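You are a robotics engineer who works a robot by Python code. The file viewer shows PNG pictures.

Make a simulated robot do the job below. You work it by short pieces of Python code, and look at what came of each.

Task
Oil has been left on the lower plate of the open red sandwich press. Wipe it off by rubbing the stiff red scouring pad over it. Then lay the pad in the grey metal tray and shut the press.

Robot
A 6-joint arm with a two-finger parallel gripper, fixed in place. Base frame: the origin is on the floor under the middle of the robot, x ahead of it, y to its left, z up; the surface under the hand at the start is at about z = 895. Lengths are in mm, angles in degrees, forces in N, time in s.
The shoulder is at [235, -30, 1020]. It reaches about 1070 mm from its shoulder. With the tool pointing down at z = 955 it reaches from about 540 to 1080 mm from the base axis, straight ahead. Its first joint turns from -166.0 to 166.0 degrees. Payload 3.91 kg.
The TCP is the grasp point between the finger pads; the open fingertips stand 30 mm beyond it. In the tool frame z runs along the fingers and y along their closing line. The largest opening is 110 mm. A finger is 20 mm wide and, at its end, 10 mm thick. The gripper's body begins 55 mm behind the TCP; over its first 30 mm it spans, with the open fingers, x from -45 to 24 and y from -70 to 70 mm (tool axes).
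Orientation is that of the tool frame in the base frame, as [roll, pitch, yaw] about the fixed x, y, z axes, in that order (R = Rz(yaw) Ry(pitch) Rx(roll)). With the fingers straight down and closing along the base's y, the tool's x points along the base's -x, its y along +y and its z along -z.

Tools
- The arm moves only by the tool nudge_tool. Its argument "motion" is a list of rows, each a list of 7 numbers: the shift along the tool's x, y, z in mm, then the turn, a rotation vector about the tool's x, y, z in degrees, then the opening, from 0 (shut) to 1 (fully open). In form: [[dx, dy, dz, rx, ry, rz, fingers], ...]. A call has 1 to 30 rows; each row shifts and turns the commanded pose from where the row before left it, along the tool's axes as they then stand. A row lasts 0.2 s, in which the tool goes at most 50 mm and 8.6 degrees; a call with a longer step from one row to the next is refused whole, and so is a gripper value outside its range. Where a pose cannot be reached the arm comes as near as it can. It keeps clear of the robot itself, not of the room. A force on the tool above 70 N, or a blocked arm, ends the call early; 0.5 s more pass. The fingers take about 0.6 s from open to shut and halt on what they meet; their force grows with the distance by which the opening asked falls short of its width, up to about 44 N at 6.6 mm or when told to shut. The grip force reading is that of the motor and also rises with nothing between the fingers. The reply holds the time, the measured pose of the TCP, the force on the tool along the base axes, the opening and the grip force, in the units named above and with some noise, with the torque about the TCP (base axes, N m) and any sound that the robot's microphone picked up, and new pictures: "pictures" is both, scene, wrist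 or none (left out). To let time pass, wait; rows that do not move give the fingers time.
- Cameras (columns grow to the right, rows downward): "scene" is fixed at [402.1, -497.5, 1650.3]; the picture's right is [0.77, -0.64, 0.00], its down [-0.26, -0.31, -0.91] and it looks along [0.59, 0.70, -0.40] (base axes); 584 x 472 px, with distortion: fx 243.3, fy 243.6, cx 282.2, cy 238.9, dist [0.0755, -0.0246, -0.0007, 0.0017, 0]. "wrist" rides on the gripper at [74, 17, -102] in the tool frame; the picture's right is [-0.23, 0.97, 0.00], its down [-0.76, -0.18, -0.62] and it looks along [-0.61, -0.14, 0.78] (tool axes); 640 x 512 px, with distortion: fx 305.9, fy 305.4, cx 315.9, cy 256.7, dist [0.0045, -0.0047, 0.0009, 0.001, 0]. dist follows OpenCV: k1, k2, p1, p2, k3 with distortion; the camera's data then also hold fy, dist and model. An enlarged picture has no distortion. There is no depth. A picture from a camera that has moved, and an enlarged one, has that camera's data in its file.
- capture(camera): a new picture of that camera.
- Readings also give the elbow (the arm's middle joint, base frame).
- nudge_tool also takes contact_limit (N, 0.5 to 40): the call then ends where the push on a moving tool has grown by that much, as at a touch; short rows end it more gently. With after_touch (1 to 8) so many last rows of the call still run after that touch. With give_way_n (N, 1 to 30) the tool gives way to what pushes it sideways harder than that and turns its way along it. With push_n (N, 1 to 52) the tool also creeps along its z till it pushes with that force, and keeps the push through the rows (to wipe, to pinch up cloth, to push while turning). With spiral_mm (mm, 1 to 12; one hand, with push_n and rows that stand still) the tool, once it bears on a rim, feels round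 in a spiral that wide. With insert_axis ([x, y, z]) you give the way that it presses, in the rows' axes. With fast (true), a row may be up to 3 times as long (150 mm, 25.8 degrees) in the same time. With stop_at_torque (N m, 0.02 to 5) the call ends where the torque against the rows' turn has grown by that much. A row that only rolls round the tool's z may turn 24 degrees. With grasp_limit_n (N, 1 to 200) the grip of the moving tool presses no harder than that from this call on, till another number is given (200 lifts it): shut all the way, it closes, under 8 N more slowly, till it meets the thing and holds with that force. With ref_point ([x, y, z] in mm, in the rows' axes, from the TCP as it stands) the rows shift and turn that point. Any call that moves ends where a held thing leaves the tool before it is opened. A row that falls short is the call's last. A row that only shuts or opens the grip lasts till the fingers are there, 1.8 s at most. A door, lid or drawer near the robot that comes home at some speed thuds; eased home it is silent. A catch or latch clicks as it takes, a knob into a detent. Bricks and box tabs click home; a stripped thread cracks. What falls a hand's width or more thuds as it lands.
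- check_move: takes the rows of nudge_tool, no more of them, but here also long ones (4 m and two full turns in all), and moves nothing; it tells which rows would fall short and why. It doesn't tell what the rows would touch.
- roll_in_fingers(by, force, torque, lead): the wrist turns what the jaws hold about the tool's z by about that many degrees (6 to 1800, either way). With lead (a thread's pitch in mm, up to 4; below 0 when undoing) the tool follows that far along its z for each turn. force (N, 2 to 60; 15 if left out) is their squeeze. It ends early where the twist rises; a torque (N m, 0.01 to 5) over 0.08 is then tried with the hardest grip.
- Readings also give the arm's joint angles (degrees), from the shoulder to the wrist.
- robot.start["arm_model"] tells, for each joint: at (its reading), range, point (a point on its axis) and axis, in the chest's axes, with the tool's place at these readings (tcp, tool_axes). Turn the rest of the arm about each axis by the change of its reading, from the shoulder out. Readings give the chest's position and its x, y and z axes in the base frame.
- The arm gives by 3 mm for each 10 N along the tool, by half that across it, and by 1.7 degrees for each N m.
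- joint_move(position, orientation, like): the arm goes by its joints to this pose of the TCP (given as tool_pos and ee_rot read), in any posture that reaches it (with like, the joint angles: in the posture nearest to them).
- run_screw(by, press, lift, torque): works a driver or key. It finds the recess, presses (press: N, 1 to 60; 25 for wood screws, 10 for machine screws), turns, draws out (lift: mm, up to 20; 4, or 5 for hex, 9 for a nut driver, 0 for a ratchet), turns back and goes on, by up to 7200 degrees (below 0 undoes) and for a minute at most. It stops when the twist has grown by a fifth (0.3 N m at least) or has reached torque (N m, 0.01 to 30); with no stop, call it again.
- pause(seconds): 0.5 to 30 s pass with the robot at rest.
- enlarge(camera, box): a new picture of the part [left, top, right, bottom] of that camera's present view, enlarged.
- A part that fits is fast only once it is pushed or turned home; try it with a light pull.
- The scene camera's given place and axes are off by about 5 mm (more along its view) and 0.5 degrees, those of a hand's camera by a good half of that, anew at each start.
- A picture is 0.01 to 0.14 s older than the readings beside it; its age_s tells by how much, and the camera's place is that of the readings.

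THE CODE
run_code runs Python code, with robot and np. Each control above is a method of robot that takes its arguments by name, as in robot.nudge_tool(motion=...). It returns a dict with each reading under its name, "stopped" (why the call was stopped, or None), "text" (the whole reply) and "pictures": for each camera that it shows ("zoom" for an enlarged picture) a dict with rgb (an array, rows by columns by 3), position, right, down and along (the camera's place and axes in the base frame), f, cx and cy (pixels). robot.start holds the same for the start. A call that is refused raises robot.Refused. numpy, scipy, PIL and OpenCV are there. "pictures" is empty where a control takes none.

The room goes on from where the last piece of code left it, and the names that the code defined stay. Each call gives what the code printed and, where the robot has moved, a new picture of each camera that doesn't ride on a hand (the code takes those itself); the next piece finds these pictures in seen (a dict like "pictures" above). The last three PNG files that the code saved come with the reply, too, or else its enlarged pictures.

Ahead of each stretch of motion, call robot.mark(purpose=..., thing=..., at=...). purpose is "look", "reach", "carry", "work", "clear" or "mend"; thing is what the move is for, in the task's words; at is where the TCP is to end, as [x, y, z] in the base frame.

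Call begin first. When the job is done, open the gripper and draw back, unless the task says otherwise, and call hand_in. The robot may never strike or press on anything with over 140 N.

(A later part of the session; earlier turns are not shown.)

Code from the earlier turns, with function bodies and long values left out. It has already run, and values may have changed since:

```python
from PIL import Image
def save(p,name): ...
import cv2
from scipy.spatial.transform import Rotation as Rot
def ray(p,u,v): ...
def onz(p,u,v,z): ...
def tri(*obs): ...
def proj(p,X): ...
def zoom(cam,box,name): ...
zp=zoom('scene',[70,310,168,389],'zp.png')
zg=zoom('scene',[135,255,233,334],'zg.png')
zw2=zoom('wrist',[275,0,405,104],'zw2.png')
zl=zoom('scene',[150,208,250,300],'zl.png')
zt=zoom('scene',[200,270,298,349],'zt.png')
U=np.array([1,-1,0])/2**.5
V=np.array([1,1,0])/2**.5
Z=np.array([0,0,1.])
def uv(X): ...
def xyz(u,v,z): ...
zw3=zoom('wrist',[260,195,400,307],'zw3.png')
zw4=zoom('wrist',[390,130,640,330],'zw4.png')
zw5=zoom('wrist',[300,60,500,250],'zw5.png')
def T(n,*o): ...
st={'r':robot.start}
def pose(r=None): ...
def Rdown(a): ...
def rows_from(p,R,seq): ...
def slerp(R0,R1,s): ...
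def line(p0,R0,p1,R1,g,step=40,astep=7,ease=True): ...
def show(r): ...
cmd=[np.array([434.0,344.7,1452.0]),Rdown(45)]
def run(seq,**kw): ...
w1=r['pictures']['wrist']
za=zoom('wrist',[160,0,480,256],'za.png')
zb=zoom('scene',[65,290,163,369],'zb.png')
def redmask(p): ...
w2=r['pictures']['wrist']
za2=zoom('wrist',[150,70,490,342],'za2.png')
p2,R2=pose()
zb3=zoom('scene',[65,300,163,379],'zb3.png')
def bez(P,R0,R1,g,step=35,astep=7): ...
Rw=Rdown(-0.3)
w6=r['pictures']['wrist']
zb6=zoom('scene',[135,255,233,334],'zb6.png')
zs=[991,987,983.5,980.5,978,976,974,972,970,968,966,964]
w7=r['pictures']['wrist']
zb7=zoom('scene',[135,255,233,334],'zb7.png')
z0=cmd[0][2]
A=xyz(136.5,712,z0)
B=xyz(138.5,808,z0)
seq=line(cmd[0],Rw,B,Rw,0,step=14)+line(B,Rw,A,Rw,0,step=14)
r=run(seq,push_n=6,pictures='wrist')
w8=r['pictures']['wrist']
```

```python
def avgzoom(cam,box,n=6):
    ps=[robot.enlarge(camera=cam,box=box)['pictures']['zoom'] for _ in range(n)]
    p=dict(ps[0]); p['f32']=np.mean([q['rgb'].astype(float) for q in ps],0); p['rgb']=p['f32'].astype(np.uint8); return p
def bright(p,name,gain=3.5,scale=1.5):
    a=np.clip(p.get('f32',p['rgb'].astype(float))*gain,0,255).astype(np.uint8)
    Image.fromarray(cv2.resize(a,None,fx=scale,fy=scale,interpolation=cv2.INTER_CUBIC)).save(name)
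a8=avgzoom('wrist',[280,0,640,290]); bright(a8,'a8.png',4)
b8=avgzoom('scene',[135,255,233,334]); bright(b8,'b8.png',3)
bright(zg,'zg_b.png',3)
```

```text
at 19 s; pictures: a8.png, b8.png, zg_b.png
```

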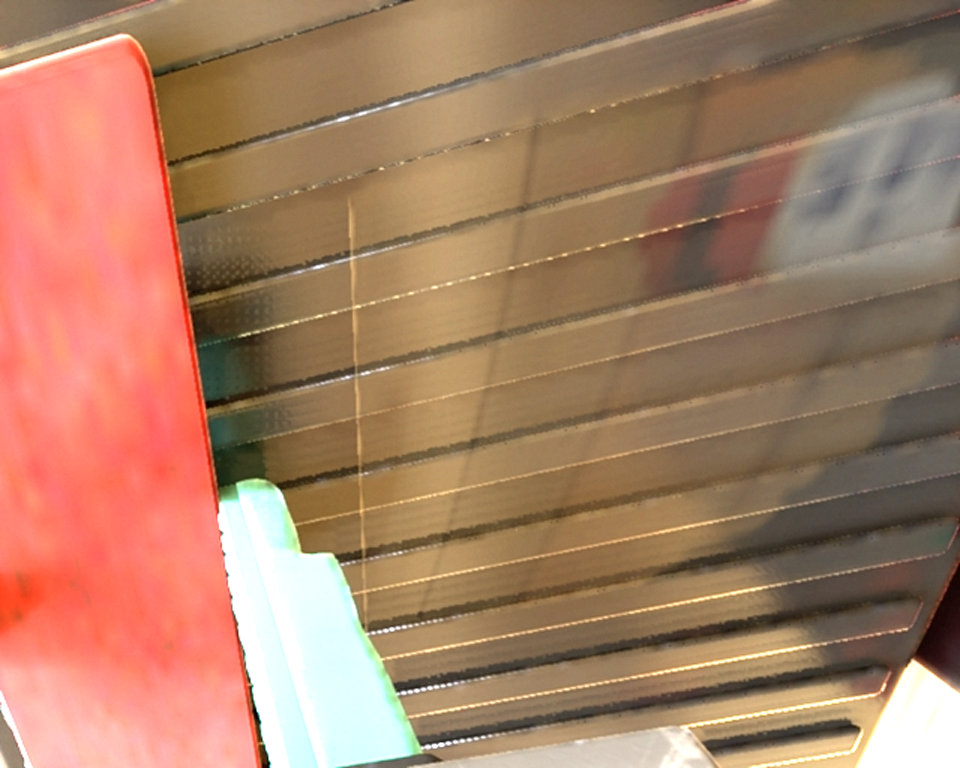

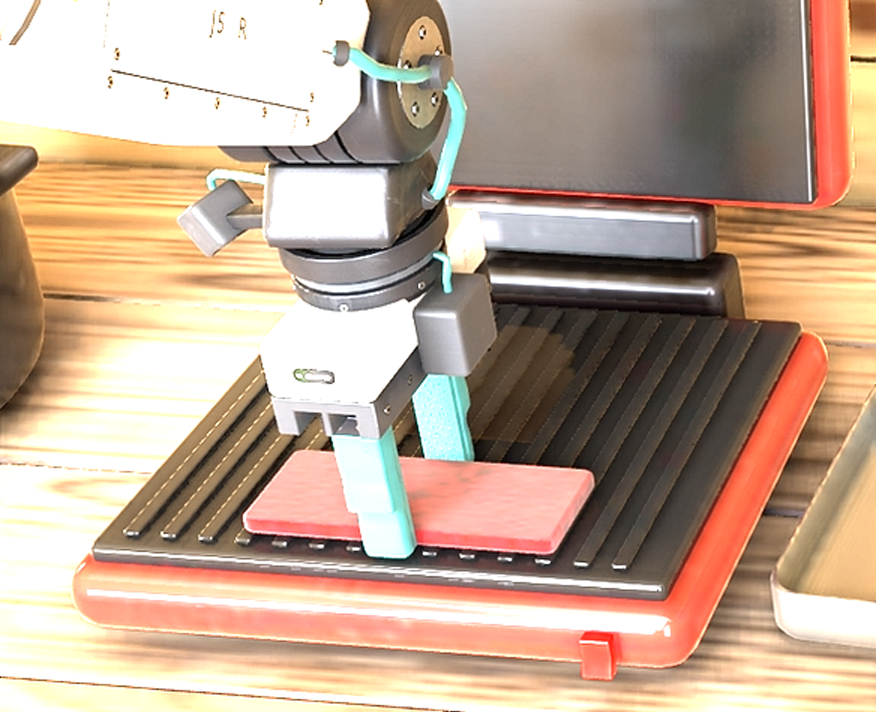

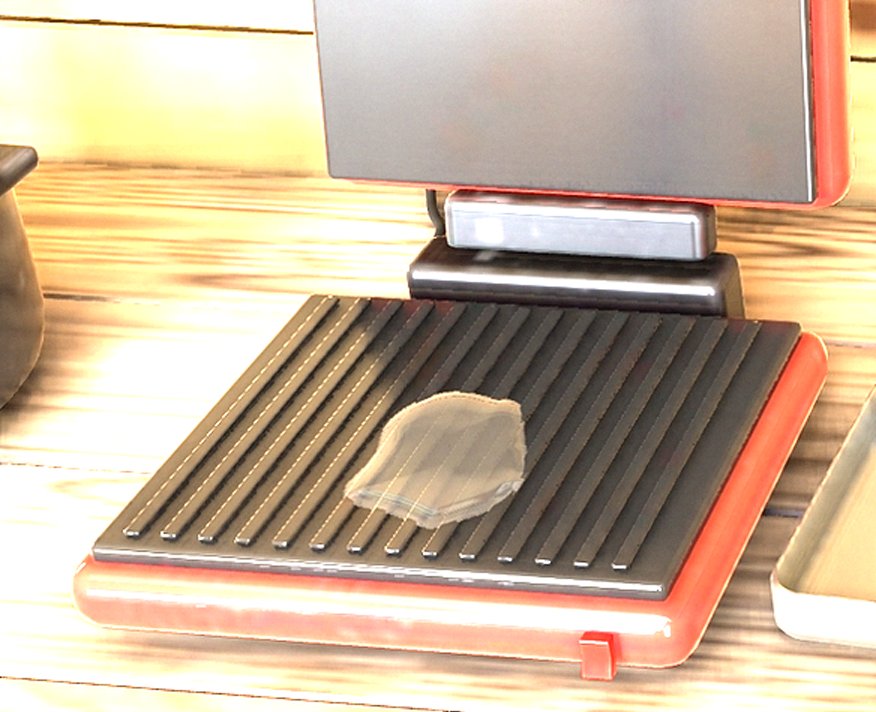

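```python
from scipy.optimize import least_squares
def corr(p,c):
    q=dict(p); A=np.stack([p['right'],p['down'],p['along']],1)
    A2=A@Rot.from_rotvec(c[3:],degrees=True).as_matrix()
    q['position']=p['position']+A@c[:3]; q['right'],q['down'],q['along']=A2.T; return q
def isscene(p): return abs(p['position'][1]+497.5)<1
def PP(u,rot): return xyz(*u),Rot.from_euler('xyz',rot,degrees=True).as_matrix()
known=[]
def addk(pic,P,items):
    for t,q in items: known.append((pic,P[0]+P[1]@np.array(t,float),q))
addk(zb,PP((-29.3,553.2,1019),(179.8,-.1,139.3)),[((10,-65,30),(195,336)),((-10,-65,30),(231,337)),((10,55,30),(328,185)),((-10,55,30),(359,185))])
addk(zb3,PP((-38.3,547.6,925),(179.7,-.1,139.4)),[((10,-65,30),(222,403)),((-10,-65,30),(255,404))])
addk(zb6,PP((135,712.4,996),(179.7,-.1,134.6)),[((10,-34,30),(236,356)),((-10,-34,30),(264,358))])
addk(zb7,PP((136.5,709.2,984.2),(179.6,-.2,134.6)),[((10,-34,30),(240,372)),((-10,-34,30),(267,374))])
addk(za2,(p2,R2),[((9.5,56,30),(522,188)),((-9.5,56,30),(522,255)),((9.5,-56,30),(95,279)),((-9.5,-56,30),(126,335))])
ties={'padBR':[(zp,437,186),(zw2,366,338),(za,449,432),(za2,493,406)],
'padFR':[(zp,350,315),(zw2,128,192),(za,222,473),(za2,220,448)],
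'padFL':[(zp,101,307),(w1,192,31),(w2,153,62)],
'trayBL':[(zt,210,145),(zw3,535,238)],'trayBR':[(zt,446,167),(zw3,328,445)],'trayFR':[(zt,398,333),(zw3,72,310)],
'lidTL':[(zl,132,141),(zw4,514,250)],'lidBL':[(zl,150,343),(zw4,295,80)],'lidBR':[(zl,423,357),(zw4,37,328)],
'plFL':[(zg,62,364),(zw5,321,46),(w1,516,179)],'plFR':[(zg,443,393),(zw5,96,372)],'plBR':[(zg,533,216),(zw5,285,478)],'plBL':[(zg,208,197),(zw5,531,213)],
'hrootL':[(zl,174,128),(zw4,485,316)]}
def BA():
    names=list(ties); X0=np.array([tri(*ties[n])[0] for n in names])
    def res(x):
        cs,cw=x[:6],x[6:12]; X=x[12:].reshape(-1,3); o=[cs/np.array([5,5,8,.5,.5,.5]),cw/np.array([3,3,4,.3,.3,.3])]
        C=lambda p:corr(p,cs if isscene(p) else cw)
        for p,P,q in known: o.append((proj(C(p),P)[0]-q)/1.5)
        for n,P in zip(names,X):
            for p,a,b in ties[n]: o.append((proj(C(p),P)[0]-(a,b))/2.5)
            if n.startswith('pad'): o.append([(P[2]-903)/1.5])
        return np.concatenate(o)
    s=least_squares(res,np.r_[np.zeros(12),X0.ravel()],loss='soft_l1')
    print(np.round(s.x[:12],2).tolist(),s.cost)
    for n,P in zip(names,s.x[12:].reshape(-1,3)): print(n,uv(P))
    return s.x[:6],s.x[6:12]
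cs,cw=BA()
C=lambda p:corr(p,cs if isscene(p) else cw)
print('film s',[uv(onz(C(b8),a/1.5,b/1.5,951))[:2] for a,b in [(480,440),(545,440),(575,380),(565,345),(520,325)]])
print('line w',[uv(onz(C(a8),a/1.5,b/1.5,951))[:2] for a,b in [(350,200),(365,600),(535,125),(700,80),(900,60),(950,270),(700,560)]])
```

```text
[1.18, 0.21, -7.29, 0.05, -0.5, -0.04, 5.04, -1.79, -1.18, 0.04, -0.46, -0.08] 12.200565465901086
padBR [ 31.7 603.4 902. ]
padFR [ 39.3 505.2 901.3]
padFL [-109.9  496.4  902.3]
trayBL [312.8 889.3 923.8]
trayBR [510.1 880.6 923.5]
trayFR [498.8 693.4 922.4]
lidTL [  -6.9  956.9 1194.2]
lidBL [ -6.3 919.3 998.1]
lidBR [265.8 916.4 999.1]
plFL [ -6.9 679.3 944.8]
plFR [266.9 678.9 944.6]
plBR [266.6 878.  946.4]
plBL [ -6.3 878.3 946.5]
hrootL [  26.1  976.8 1202.1]
film s [array([142.1, 764.9]), array([174. , 767.8]), array([169.6, 815.1]), array([152.6, 843.2]), array([121.7, 858. ])]
line w [array([ 90.2, 766.3]), array([161.5, 765.7]), array([ 87.2, 791.8]), array([ 87.2, 813.1]), array([ 91.2, 838.7]), array([121.7, 855.6]), array([167.7, 829.1])]
at 19 s; pictures: none, as the robot has not moved
```

```python
z0=cmd[0][2]
A=xyz(133,712,z0);B=xyz(133,830,z0)
robot.mark(purpose='work',thing='wipe oil off the lower plate with the pad',at=list(A))
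cmd[0]=xyz(136.5,712,z0)
seq=line(cmd[0],Rw,B,Rw,0,step=14)+line(B,Rw,A,Rw,0,step=14)
print(len(seq))
r=run(seq,push_n=8,pictures='wrist')
w9=r['pictures']['wrist']; save(w9,'w9.png')
a9=avgzoom('wrist',[280,0,640,290]); bright(a9,'a9.png',4)
b9=avgzoom('scene',[135,255,233,334]); bright(b9,'b9.png',3)
```

```text
26
stopped: None | t 24.4 uvz [134.3 715.  983.5] rot [179.7, 0.0, 134.7] F(uvz) [2.1 9.1 8.3] T [-0.05, -0.06, 0.09] open 48.2 grip 23.4 q [-50.3, 21.7, 0.0, 103.8, 0.0, 54.3, 95.7]
at 24 s; pictures: scene, w9.png, a9.png, b9.png
```

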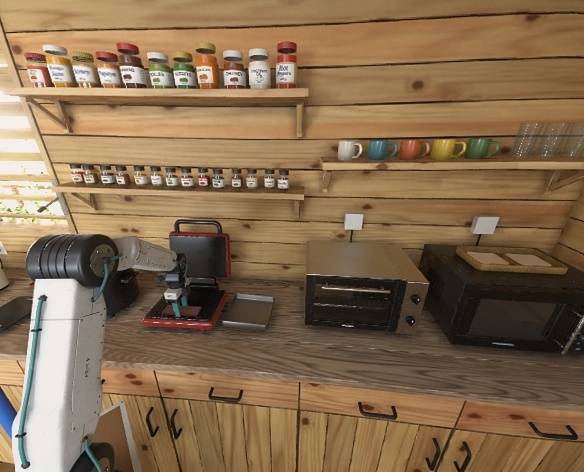

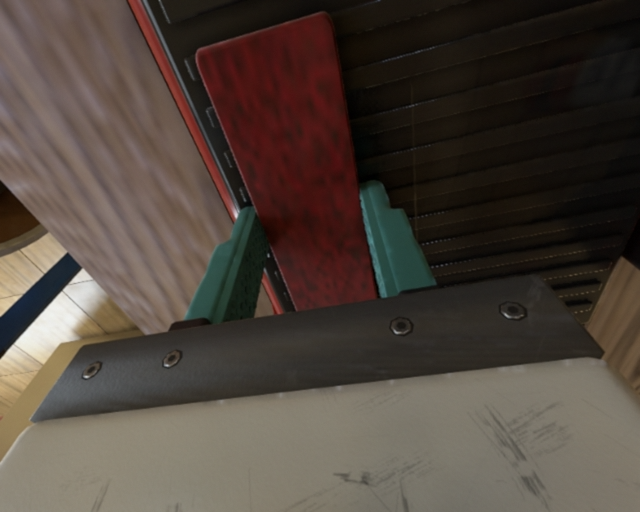

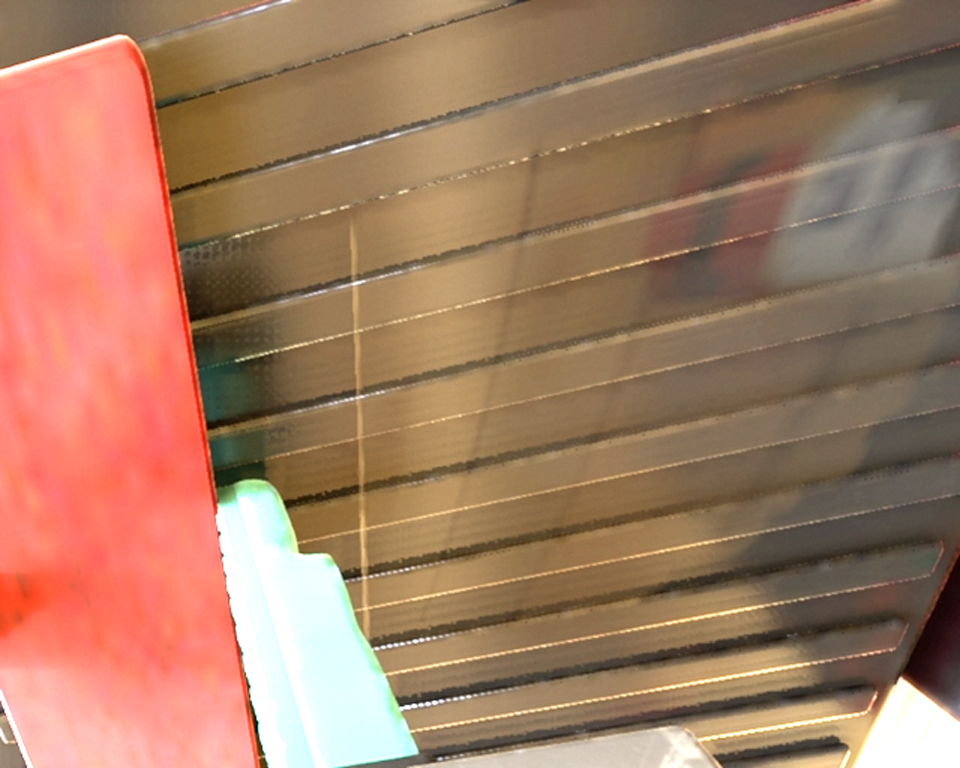

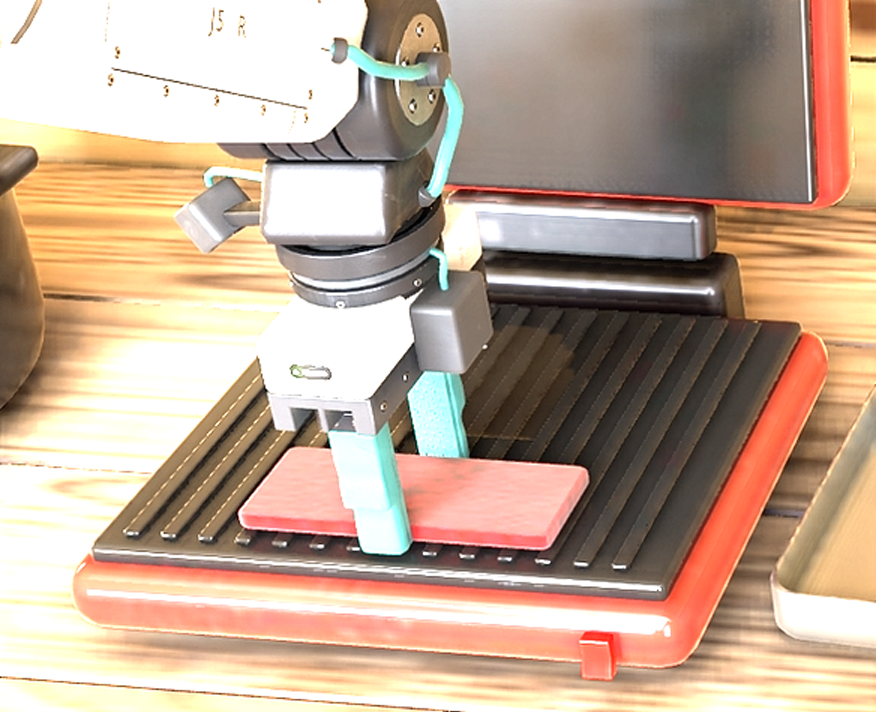

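```python
def crop(p,gain=4):
    a=p.get('f32',p['rgb'].astype(float))[190:330,280:440]*gain
    return cv2.resize(np.clip(a,0,255).astype(np.uint8),None,fx=3,fy=3,interpolation=cv2.INTER_CUBIC)
Image.fromarray(np.hstack([crop(zb7),crop(b8),crop(b9)])).save('cmp.png')
for n,p in dict(z0=zg,z7=zb7,b8=b8,b9=b9).items():
    a=p.get('f32',p['rgb'].astype(float)); print(n,a[232:255,335:372].mean((0,1)),a[270:288,325:360].mean((0,1)),a[297:304,320:350].mean((0,1)),a[232:255,400:440].mean((0,1)))
bright(w7,'w7b.png',4); bright(w9,'w9b.png',4)
```

```text
z0 [24.5 22.4 20.8] [48.3 42.3 35.4] [56.3 50.  42.4] [25.6 22.1 20.4]
z7 [17.2 15.1 13.1] [35.9 30.7 25.2] [86.6 80.1 67.9] [17.9 14.7 12.7]
b8 [28.  21.9 15.7] [21.7 16.  10.8] [14.6 12.3  9.9] [17.8 14.7 12.6]
b9 [25.8 20.4 14.9] [20.4 15.5 11. ] [14.7 12.4 10.2] [18.3 15.2 13.3]
at 24 s; pictures: cmp.png, w7b.png, w9b.png
```

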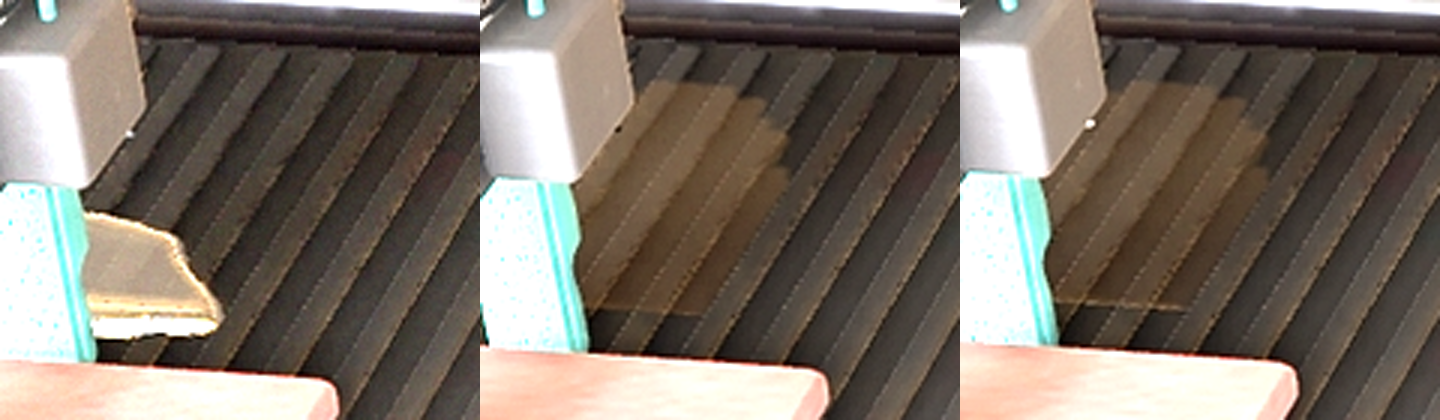

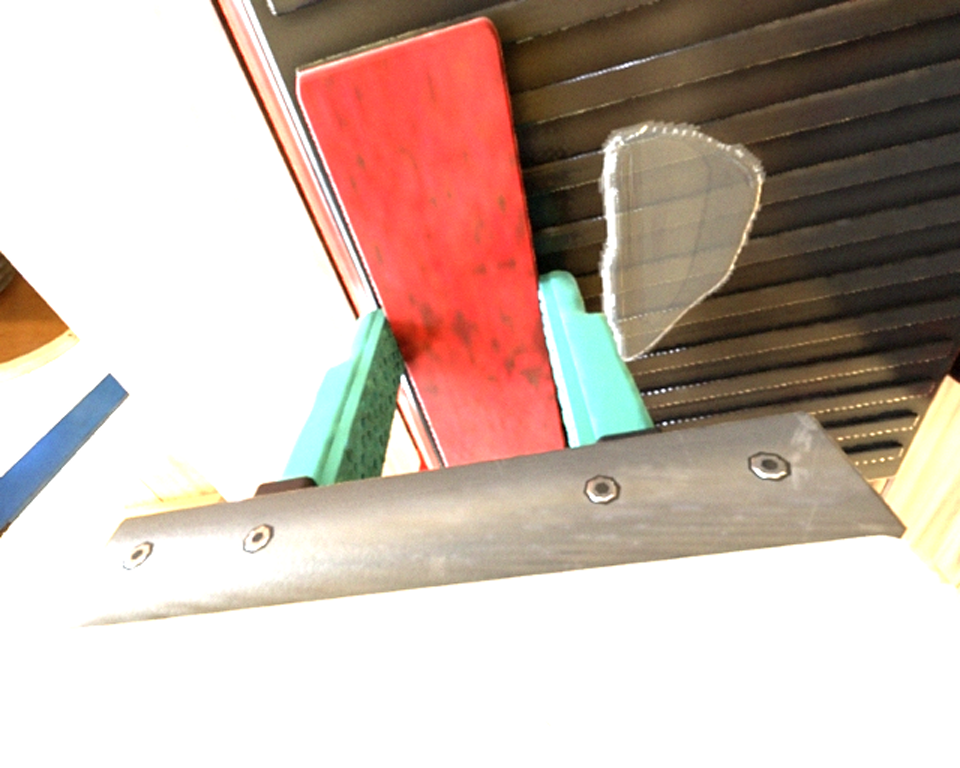

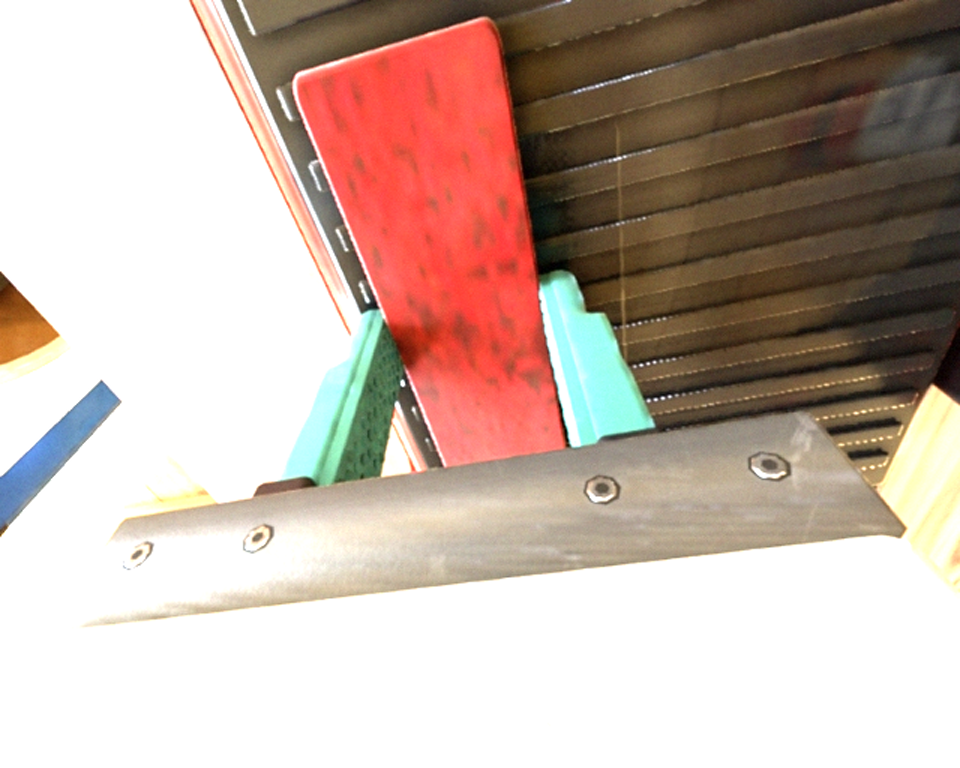

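```python
r=robot.pause(seconds=4); show(r); st['r']=r
b10=avgzoom('scene',[135,255,233,334])
def meas(p):
    a=p.get('f32',p['rgb'].astype(float)); ref=a[232:255,400:440].mean((0,1)); print(a[232:255,335:372].mean((0,1))-ref,a[270:288,325:360].mean((0,1))-ref,a[297:304,320:350].mean((0,1))-ref,ref)
for p in (b8,b9,b10): meas(p)
Image.fromarray(np.hstack([crop(b8),crop(b9),crop(b10)])).save('cmp.png')
```

```text
stopped: None | t 28.4 uvz [134.3 714.4 983.4] rot [179.9, 0.0, 134.7] F(uvz) [0.6 6.5 9.6] T [-0.01, 0.0, 0.03] open 48.1 grip 24.0 q [-50.3, 21.7, 0.0, 103.8, 0.0, 54.4, 95.7]
[10.2  7.3  3. ] [ 3.8  1.3 -1.8] [-3.2 -2.4 -2.7] [17.8 14.7 12.6]
[7.5 5.3 1.6] [ 2.1  0.3 -2.3] [-3.6 -2.7 -3.1] [18.3 15.2 13.3]
[5.6 4.  1.2] [ 1.  -0.3 -2.1] [-3.1 -2.2 -2.7] [18.3 15.1 13.2]
at 28 s; pictures: scene, cmp.png
```

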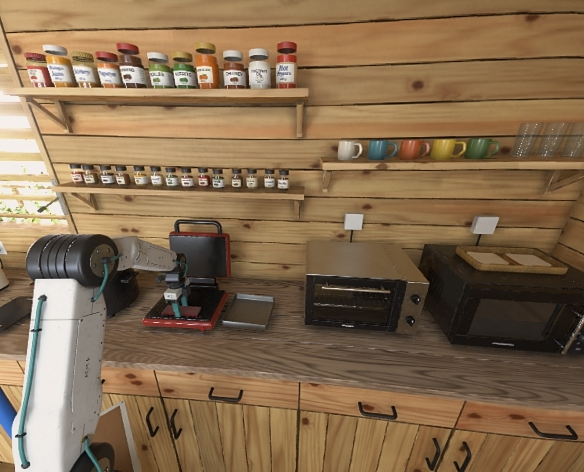

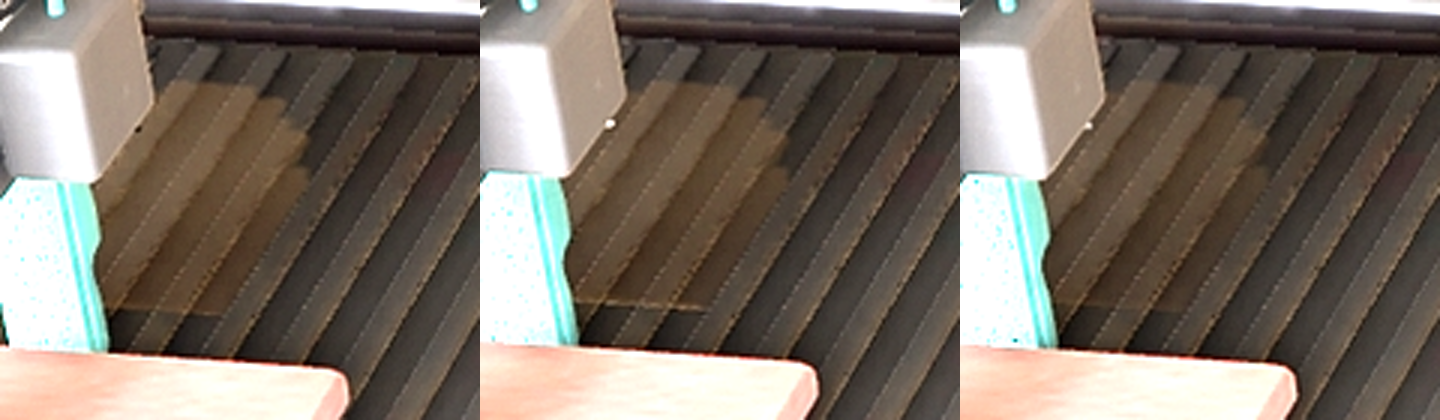

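```python
robot.mark(purpose='carry',thing='red scouring pad',at=list(xyz(406,791,931)))
cmd[0]=xyz(133,712,981)
seq=bez([cmd[0],xyz(133,712,1030),xyz(170,722,1050)],Rw,Rw,0,step=25)
r=run(seq,pictures='wrist')
w11=r['pictures']['wrist']; bright(w11,'w11.png',3)
b11=avgzoom('scene',[135,255,233,334]); bright(b11,'b11.png',3)
```

```text
stopped: None | t 29.9 uvz [ 170.5  722.  1049. ] rot [-180.0, -0.1, 134.6] F(uvz) [-0.6 -0.3 -0.8] T [0.0, 0.07, -0.03] open 48.4 grip 26.2 q [-46.6, 18.5, 0.0, 98.7, 0.1, 62.7, 91.9]
at 30 s; pictures: scene, w11.png, b11.png
```

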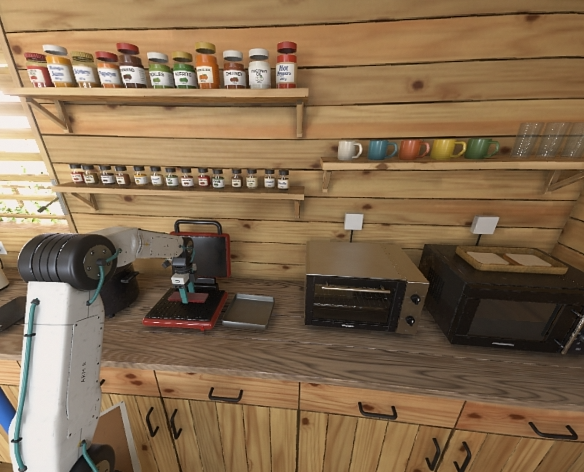

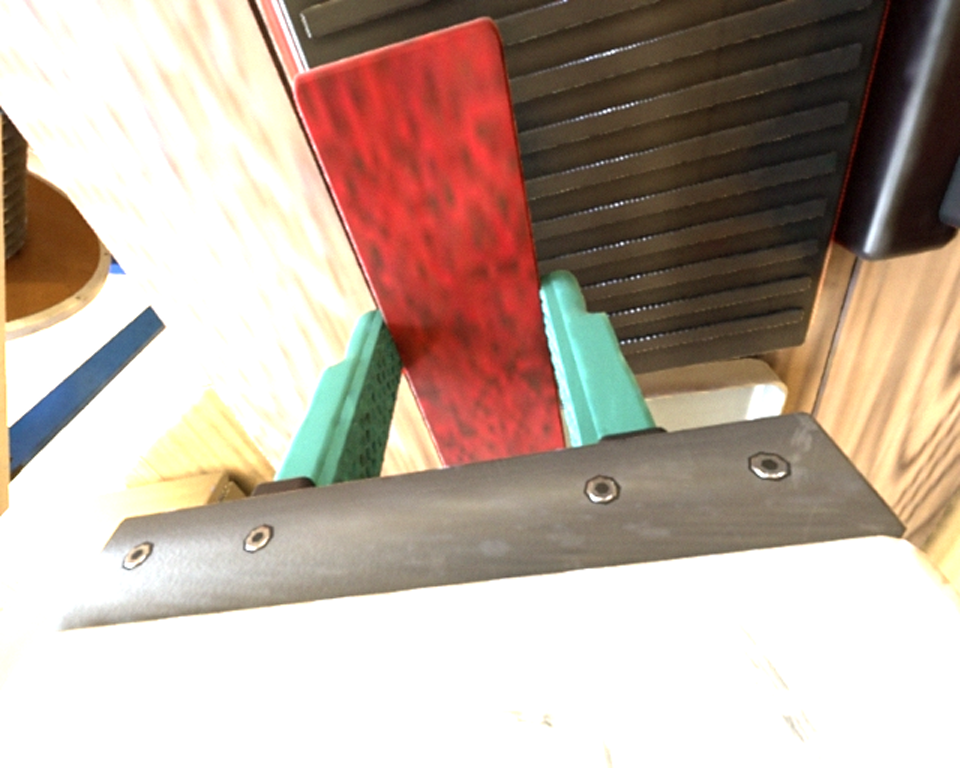

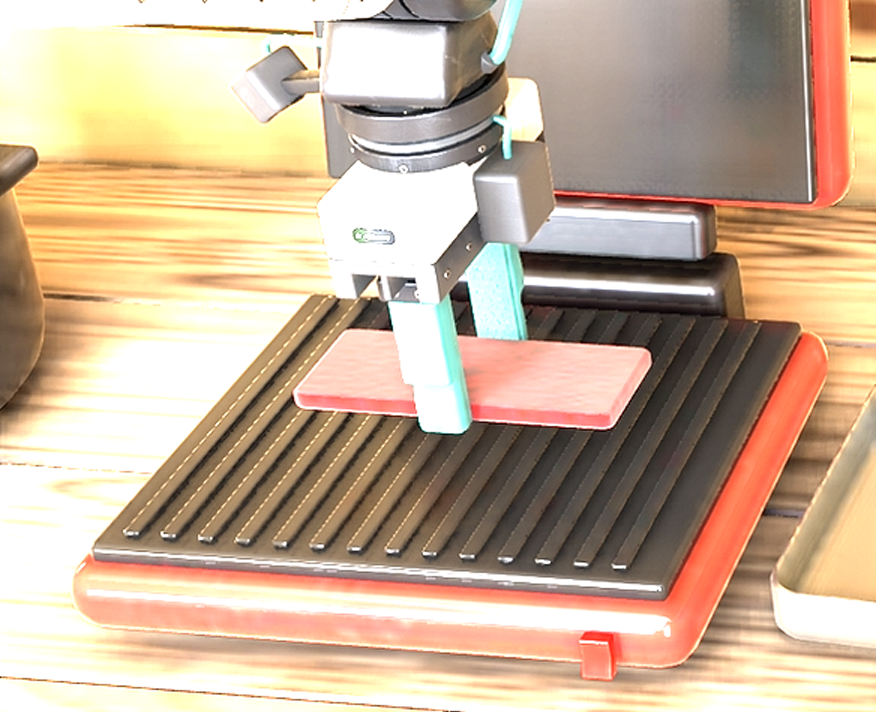

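```python
Rt=Rdown(-3)
robot.mark(purpose='carry',thing='red scouring pad into the grey metal tray',at=list(xyz(406,791,931)))
seq=bez([cmd[0],xyz(300,755,1070),xyz(406,791,1060),xyz(406,791,962)],Rw,Rt,0,step=35)
r=run(seq,pictures='wrist')
w12=r['pictures']['wrist']; save(w12,'w12.png')
zt12=zoom('scene',[200,260,298,339],'zt12.png')
b12=avgzoom('scene',[135,255,233,334]); bright(b12,'b12.png',3)
```

```text
stopped: None | t 32.9 uvz [406.2 791.3 960.2] rot [179.9, 0.0, 131.9] F(uvz) [ 0.2 -0.8 -0.1] T [0.01, -0.01, 0.01] open 48.4 grip 25.7 q [-26.2, 36.2, 0.0, 83.3, 0.0, 60.5, 74.3]
at 33 s; pictures: scene, w12.png, zt12.png, b12.png
```

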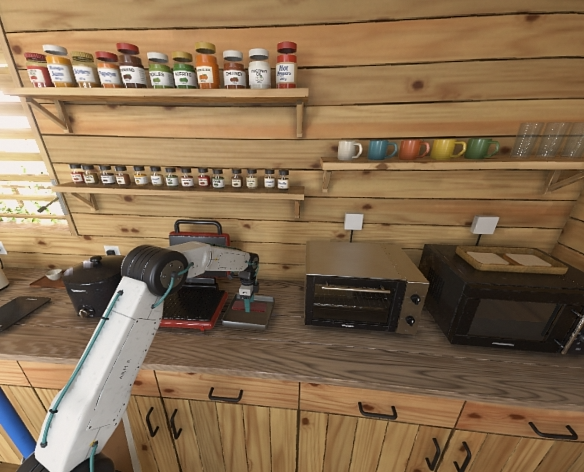

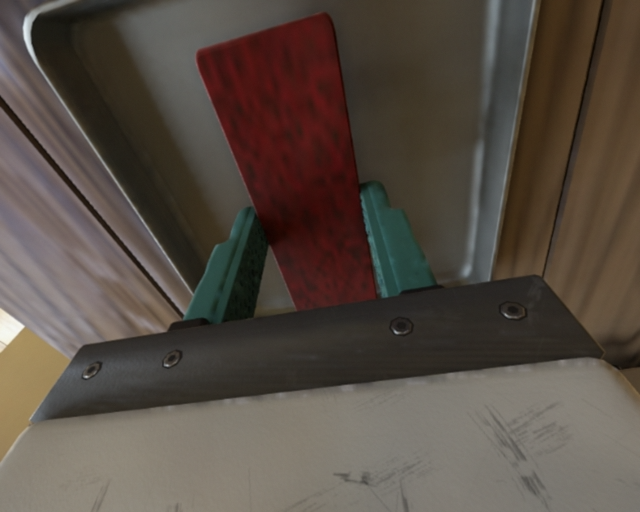

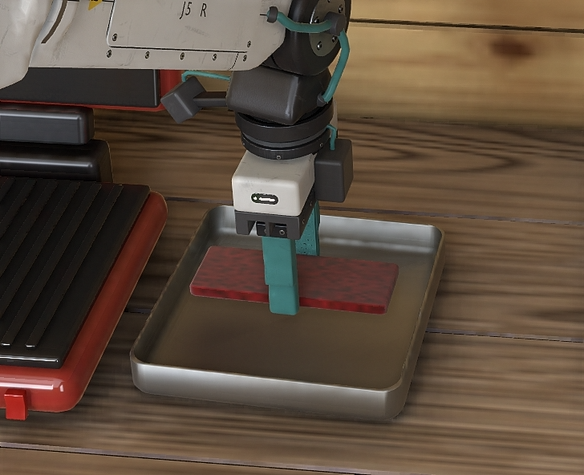

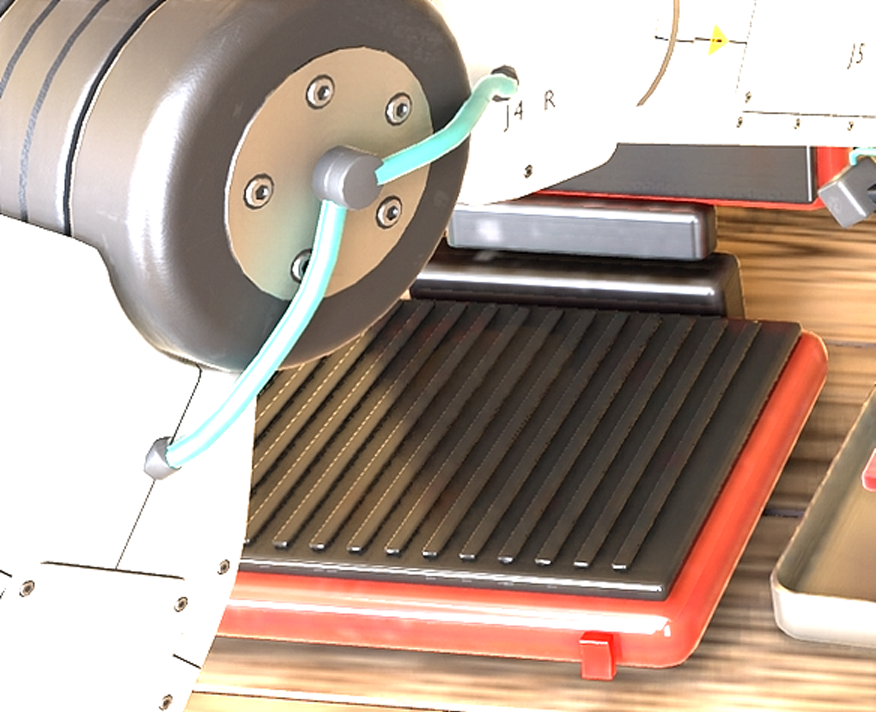

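```python
robot.mark(purpose='carry',thing='red scouring pad into the grey metal tray',at=list(xyz(406,791,931)))
zs=[957,952,947,942,938,935,933,931.5,930,928.5,927,925.5]
r=run([(xyz(406,791,z),Rt,0) for z in zs],contact_limit=3,pictures='wrist')
w13=r['pictures']['wrist']; save(w13,'w13.png')
zt13=zoom('scene',[200,260,298,339],'zt13.png')
```

```text
stopped: stopped in row 11: the force on the tool changed by as much as was asked; the commanded pose now lies on the row's line, as far along as the tool got | t 35.6 uvz [405.9 791.  929.5] rot [180.0, 0.0, 131.9] F(uvz) [-0.3  0.8  0.6] T [0.0, 0.02, -0.02] open 48.4 grip 26.4 q [-26.3, 38.2, 0.0, 84.6, 0.0, 57.1, 74.4]
at 36 s; pictures: scene, w13.png, zt13.png
```

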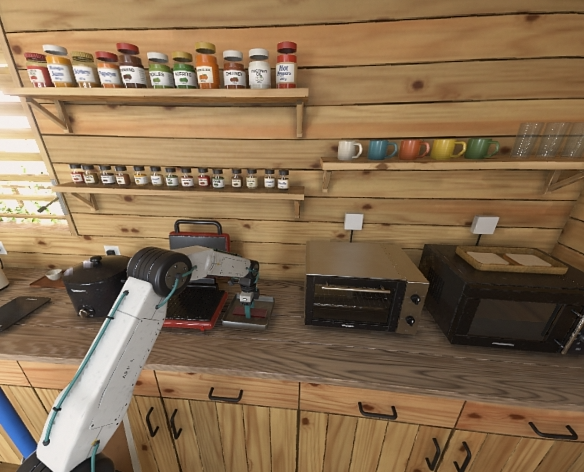

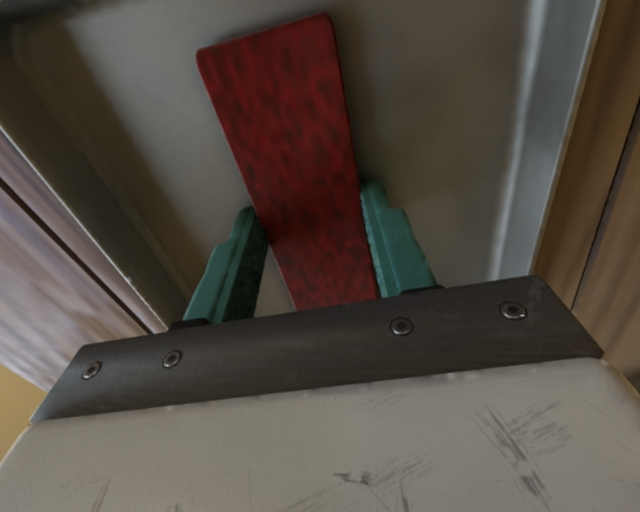

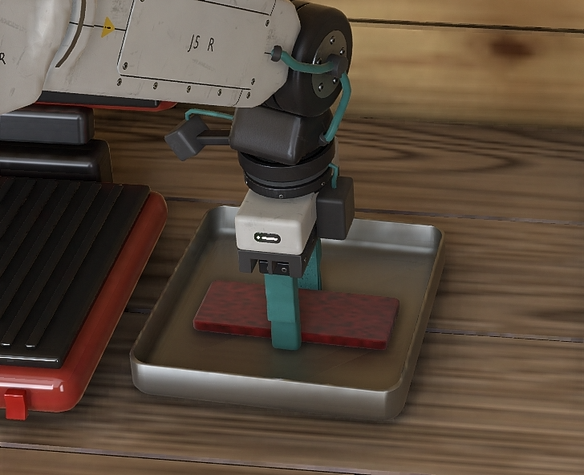

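```python
zs1=zoom('scene',[215,155,325,244],'zs1.png')
def onv(p,a,b,v):
    o,d=ray(p,a,b); return o+d*(v-o@V)/(d@V)
def onu(p,a,b,u):
    o,d=ray(p,a,b); return o+d*(u-o@U)/(d@U)
print('wall',uv(onz(C(zt),400,68,895)),uv(onz(C(zg),100,110,895)))
for v in (975,985,995,1005): print('bar',uv(onv(C(zl),280,73,v)),uv(onv(C(zl),280,62,v)),uv(onv(C(zl),280,84,v)),'legs',uv(onv(C(zl),171,100,v)),uv(onv(C(zl),389,108,v)))
print('hinge blocks',uv(onv(C(zg),385,148,925)),uv(onv(C(zg),385,185,890)))
```

```text
wall [ 444.3 1059.2  895. ] [-230.3 1077.3  895. ]
bar [ 138.3  975.  1259.3] [ 139.8  975.  1270. ] [ 136.7  975.  1248.5] legs [  28.3  975.  1229.1] [ 237.6  975.  1228.3]
bar [ 133.5  985.  1255.6] [ 135.1  985.  1266.4] [ 131.9  985.  1244.7] legs [  22.5  985.  1225. ] [ 233.8  985.  1224.2]
bar [ 128.7  995.  1251.8] [ 130.3  995.  1262.7] [ 127.1  995.  1240.8] legs [  16.7  995.  1221. ] [ 230.   995.  1220.2]
bar [ 124.  1005.  1248.1] [ 125.6 1005.  1259.1] [ 122.3 1005.  1237. ] legs [  10.9 1005.  1217. ] [ 226.2 1005.  1216.1]
hinge blocks [128.6 925.  972.2] [141.4 890.  960.3]
at 36 s; pictures: zs1.png
```

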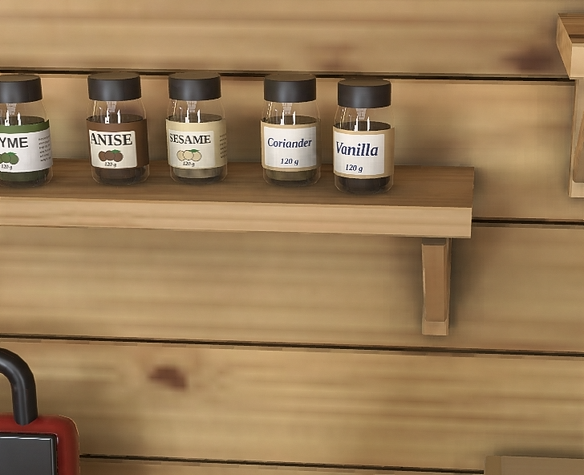

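```python
for vw in (1055,1070,1085):
    P=onv(C(zs1),474,168,vw); F=onz(C(zs1),472,208,P[2]); Bm=onv(C(zs1),471,237,F@V); print(uv(P),uv(F),uv(Bm))
def Rp(phi):
    z=V*np.cos(np.radians(phi))-Z*np.sin(np.radians(phi)); x=-U; return np.stack([x,np.cross(z,x),z],1)
am=robot.start['arm_model']; chest=np.array([235.1,0.5,1019.9])
def fk(q):
    Rm=np.eye(3);t=np.zeros(3);pts=[]
    for i in range(7):
        a=np.array(am['axis'][i]);p=np.array(am['point'][i]);pts.append(Rm@p+t+chest)
        if not a.any(): continue
        Ri=Rot.from_rotvec(a/np.linalg.norm(a)*(q[i]-am['at'][i]),degrees=True).as_matrix()
        t=t+Rm@(p-Ri@p);Rm=Rm@Ri
    return Rm@np.array(am['tcp'])+t+chest,Rm@np.array(am['tool_axes']).T,pts
def ik(p,R,q0):
    def f(q):
        a,b,_=fk(q); return np.r_[a-p,Rot.from_matrix(b.T@R).as_rotvec()*200,q[2]]
    return least_squares(f,q0).x
H=np.array([917,959.]); bar=np.array([987,1255.]); rad=np.linalg.norm(bar-H); th0=np.degrees(np.arctan2(bar[1]-H[1],H[0]-bar[0])); print(rad,th0)
def barat(th): return xyz(130,H[0]-rad*np.cos(np.radians(th)),H[1]+rad*np.sin(np.radians(th)))
q=np.array(st['r']['joint angles'])
for s in np.linspace(0,1,9):
    th=th0-101.3*s; phi=28+(62-28)*s; R=Rp(phi); p=barat(th)-R[:,2]*6
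    q=ik(p,R,q); print(round(th),round(phi),uv(p),q)
```

```text
[ 631.7 1055.  1418.9] [ 632.   908.  1418.9] [ 632.   908.  1396.3]
[ 631.7 1070.  1415.8] [ 632.   921.  1415.8] [ 631.9  921.  1392.9]
[ 631.6 1085.  1412.7] [ 631.9  934.1 1412.7] [ 631.9  934.1 1389.5]
304.16442921551493 103.30523650609109
103 28 [ 130.   981.7 1257.8] [-50.   26.2   0.   73.7 -13.9  18.7 105.5]
91 32 [ 130.   915.3 1266.3] [-50.5  17.6   0.   83.4 -12.5  21.8 104.6]
78 36 [ 130.   848.8 1260.1] [-51.    9.7  -0.   93.1 -11.9  24.3 104.5]
65 41 [ 130.   785.4 1239.3] [-51.7   2.8  -0.  102.6 -11.7  26.  104.9]
53 45 [ 130.   728.2 1205.1] [-52.4  -2.6   0.  111.7 -11.8  26.6 105.8]
40 49 [ 130.   680.1 1159. ] [-53.1  -6.1  -0.  120.2 -12.1  26.  107.1]
27 54 [ 130.   643.2 1103.5] [-53.6  -6.9  -0.  127.6 -12.8  23.7 108.7]
15 58 [ 130.   619.5 1041.1] [-53.9  -4.4   0.  133.2 -14.1  19.8 110.8]
2 62 [130.  610.2 974.9] [-53.8   1.8  -0.  136.3 -16.4  14.7 113.7]
at 36 s; pictures: none, as the robot has not moved
```

```python
robot.mark(purpose='clear',thing='red scouring pad',at=list(xyz(406,791,985)))
q=cmd[0].copy()
seq=[(q,Rt,1)]+[(q+Z*d,Rt,1) for d in (3,12,30,55)]
r=run(seq,pictures='wrist'); w14=r['pictures']['wrist']; save(w14,'w14.png')
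m=redmask(w14); print(m.sum(), uv(onz(C(w14),*np.argwhere(m).mean(0)[::-1],905)))
if r['opening']>105 and r['grasp_force']<3:
    R22=Rp(22); pre=barat(th0)-R22[:,2]*90
    robot.mark(purpose='reach',thing='handle of the sandwich press lid',at=list(barat(th0)-R22[:,2]*6))
    seq=bez([cmd[0],xyz(406,791,1130),xyz(180,800,1300),pre],Rt,R22,lambda s:1-0.45*s,step=42)
    print(len(seq),robot.check_move(motion=rows_from(*cmd,seq))['text'])
    r=run(seq,pictures='wrist'); w15=r['pictures']['wrist']; save(w15,'w15.png'); P15=pose()
    zt15=zoom('scene',[200,270,298,349],'zt15.png')
```

```text
stopped: None | t 37.9 uvz [406.7 792.7 984.2] rot [179.9, 0.0, 131.9] F(uvz) [-0.9 -0.1  0.6] T [0.0, -0.03, 0.0] open 109.9 grip 0.1 q [-26.3, 35.0, 0.0, 82.1, 0.0, 62.8, 74.4]
39317 [384.6 794.4 905. ]
17 every row is in reach
stopped: None | t 41.8 uvz [ 129.3  904.2 1288. ] rot [112.0, 0.1, 135.0] F(uvz) [ 0.8 -0.3  0.2] T [-0.01, 0.0, 0.01] open 62.1 grip 0.1 q [-50.8, 14.1, 0.0, 89.6, -32.5, 10.1, 124.2]
at 42 s; pictures: scene, w14.png, w15.png, zt15.png
```

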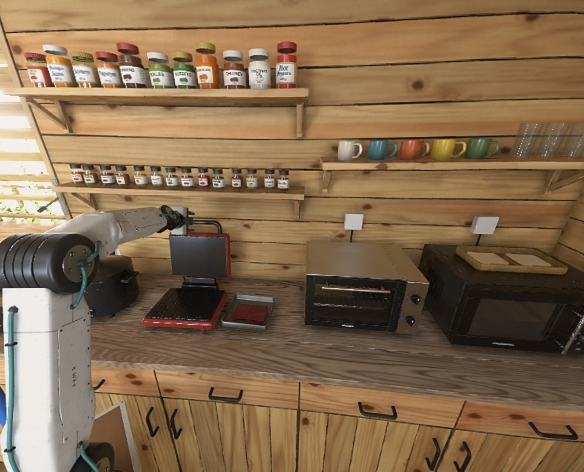

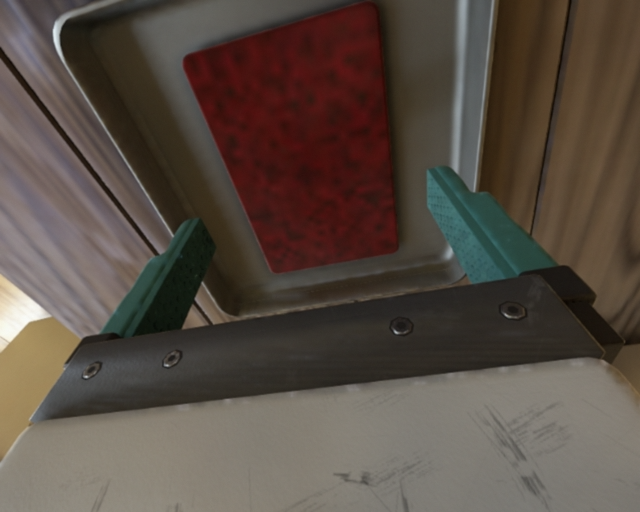

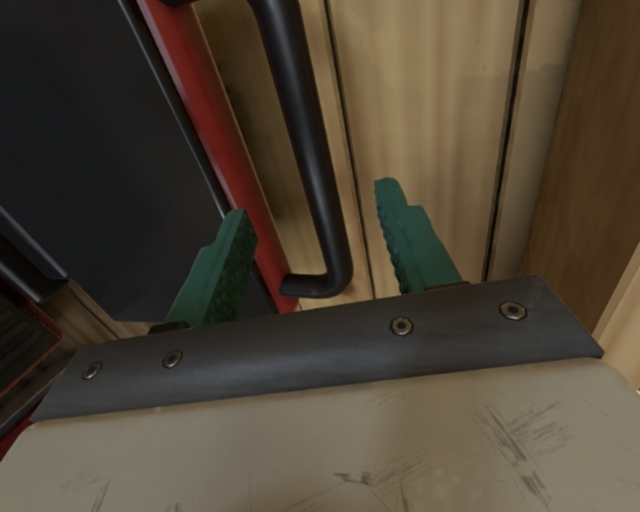

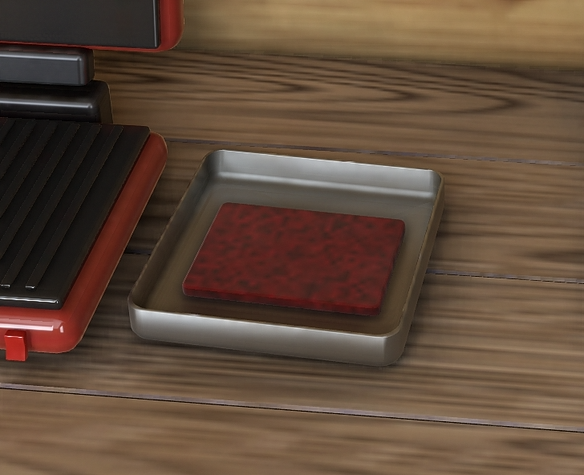

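```python
b15=avgzoom('scene',[135,255,233,334]); bright(b15,'b15.png',3)
a15=avgzoom('wrist',[100,0,500,320]); bright(a15,'a15.png',2.2,1.5)
zl15=zoom('scene',[140,175,250,264],'zl15.png')
```

```text
at 42 s; pictures: b15.png, a15.png, zl15.png
```

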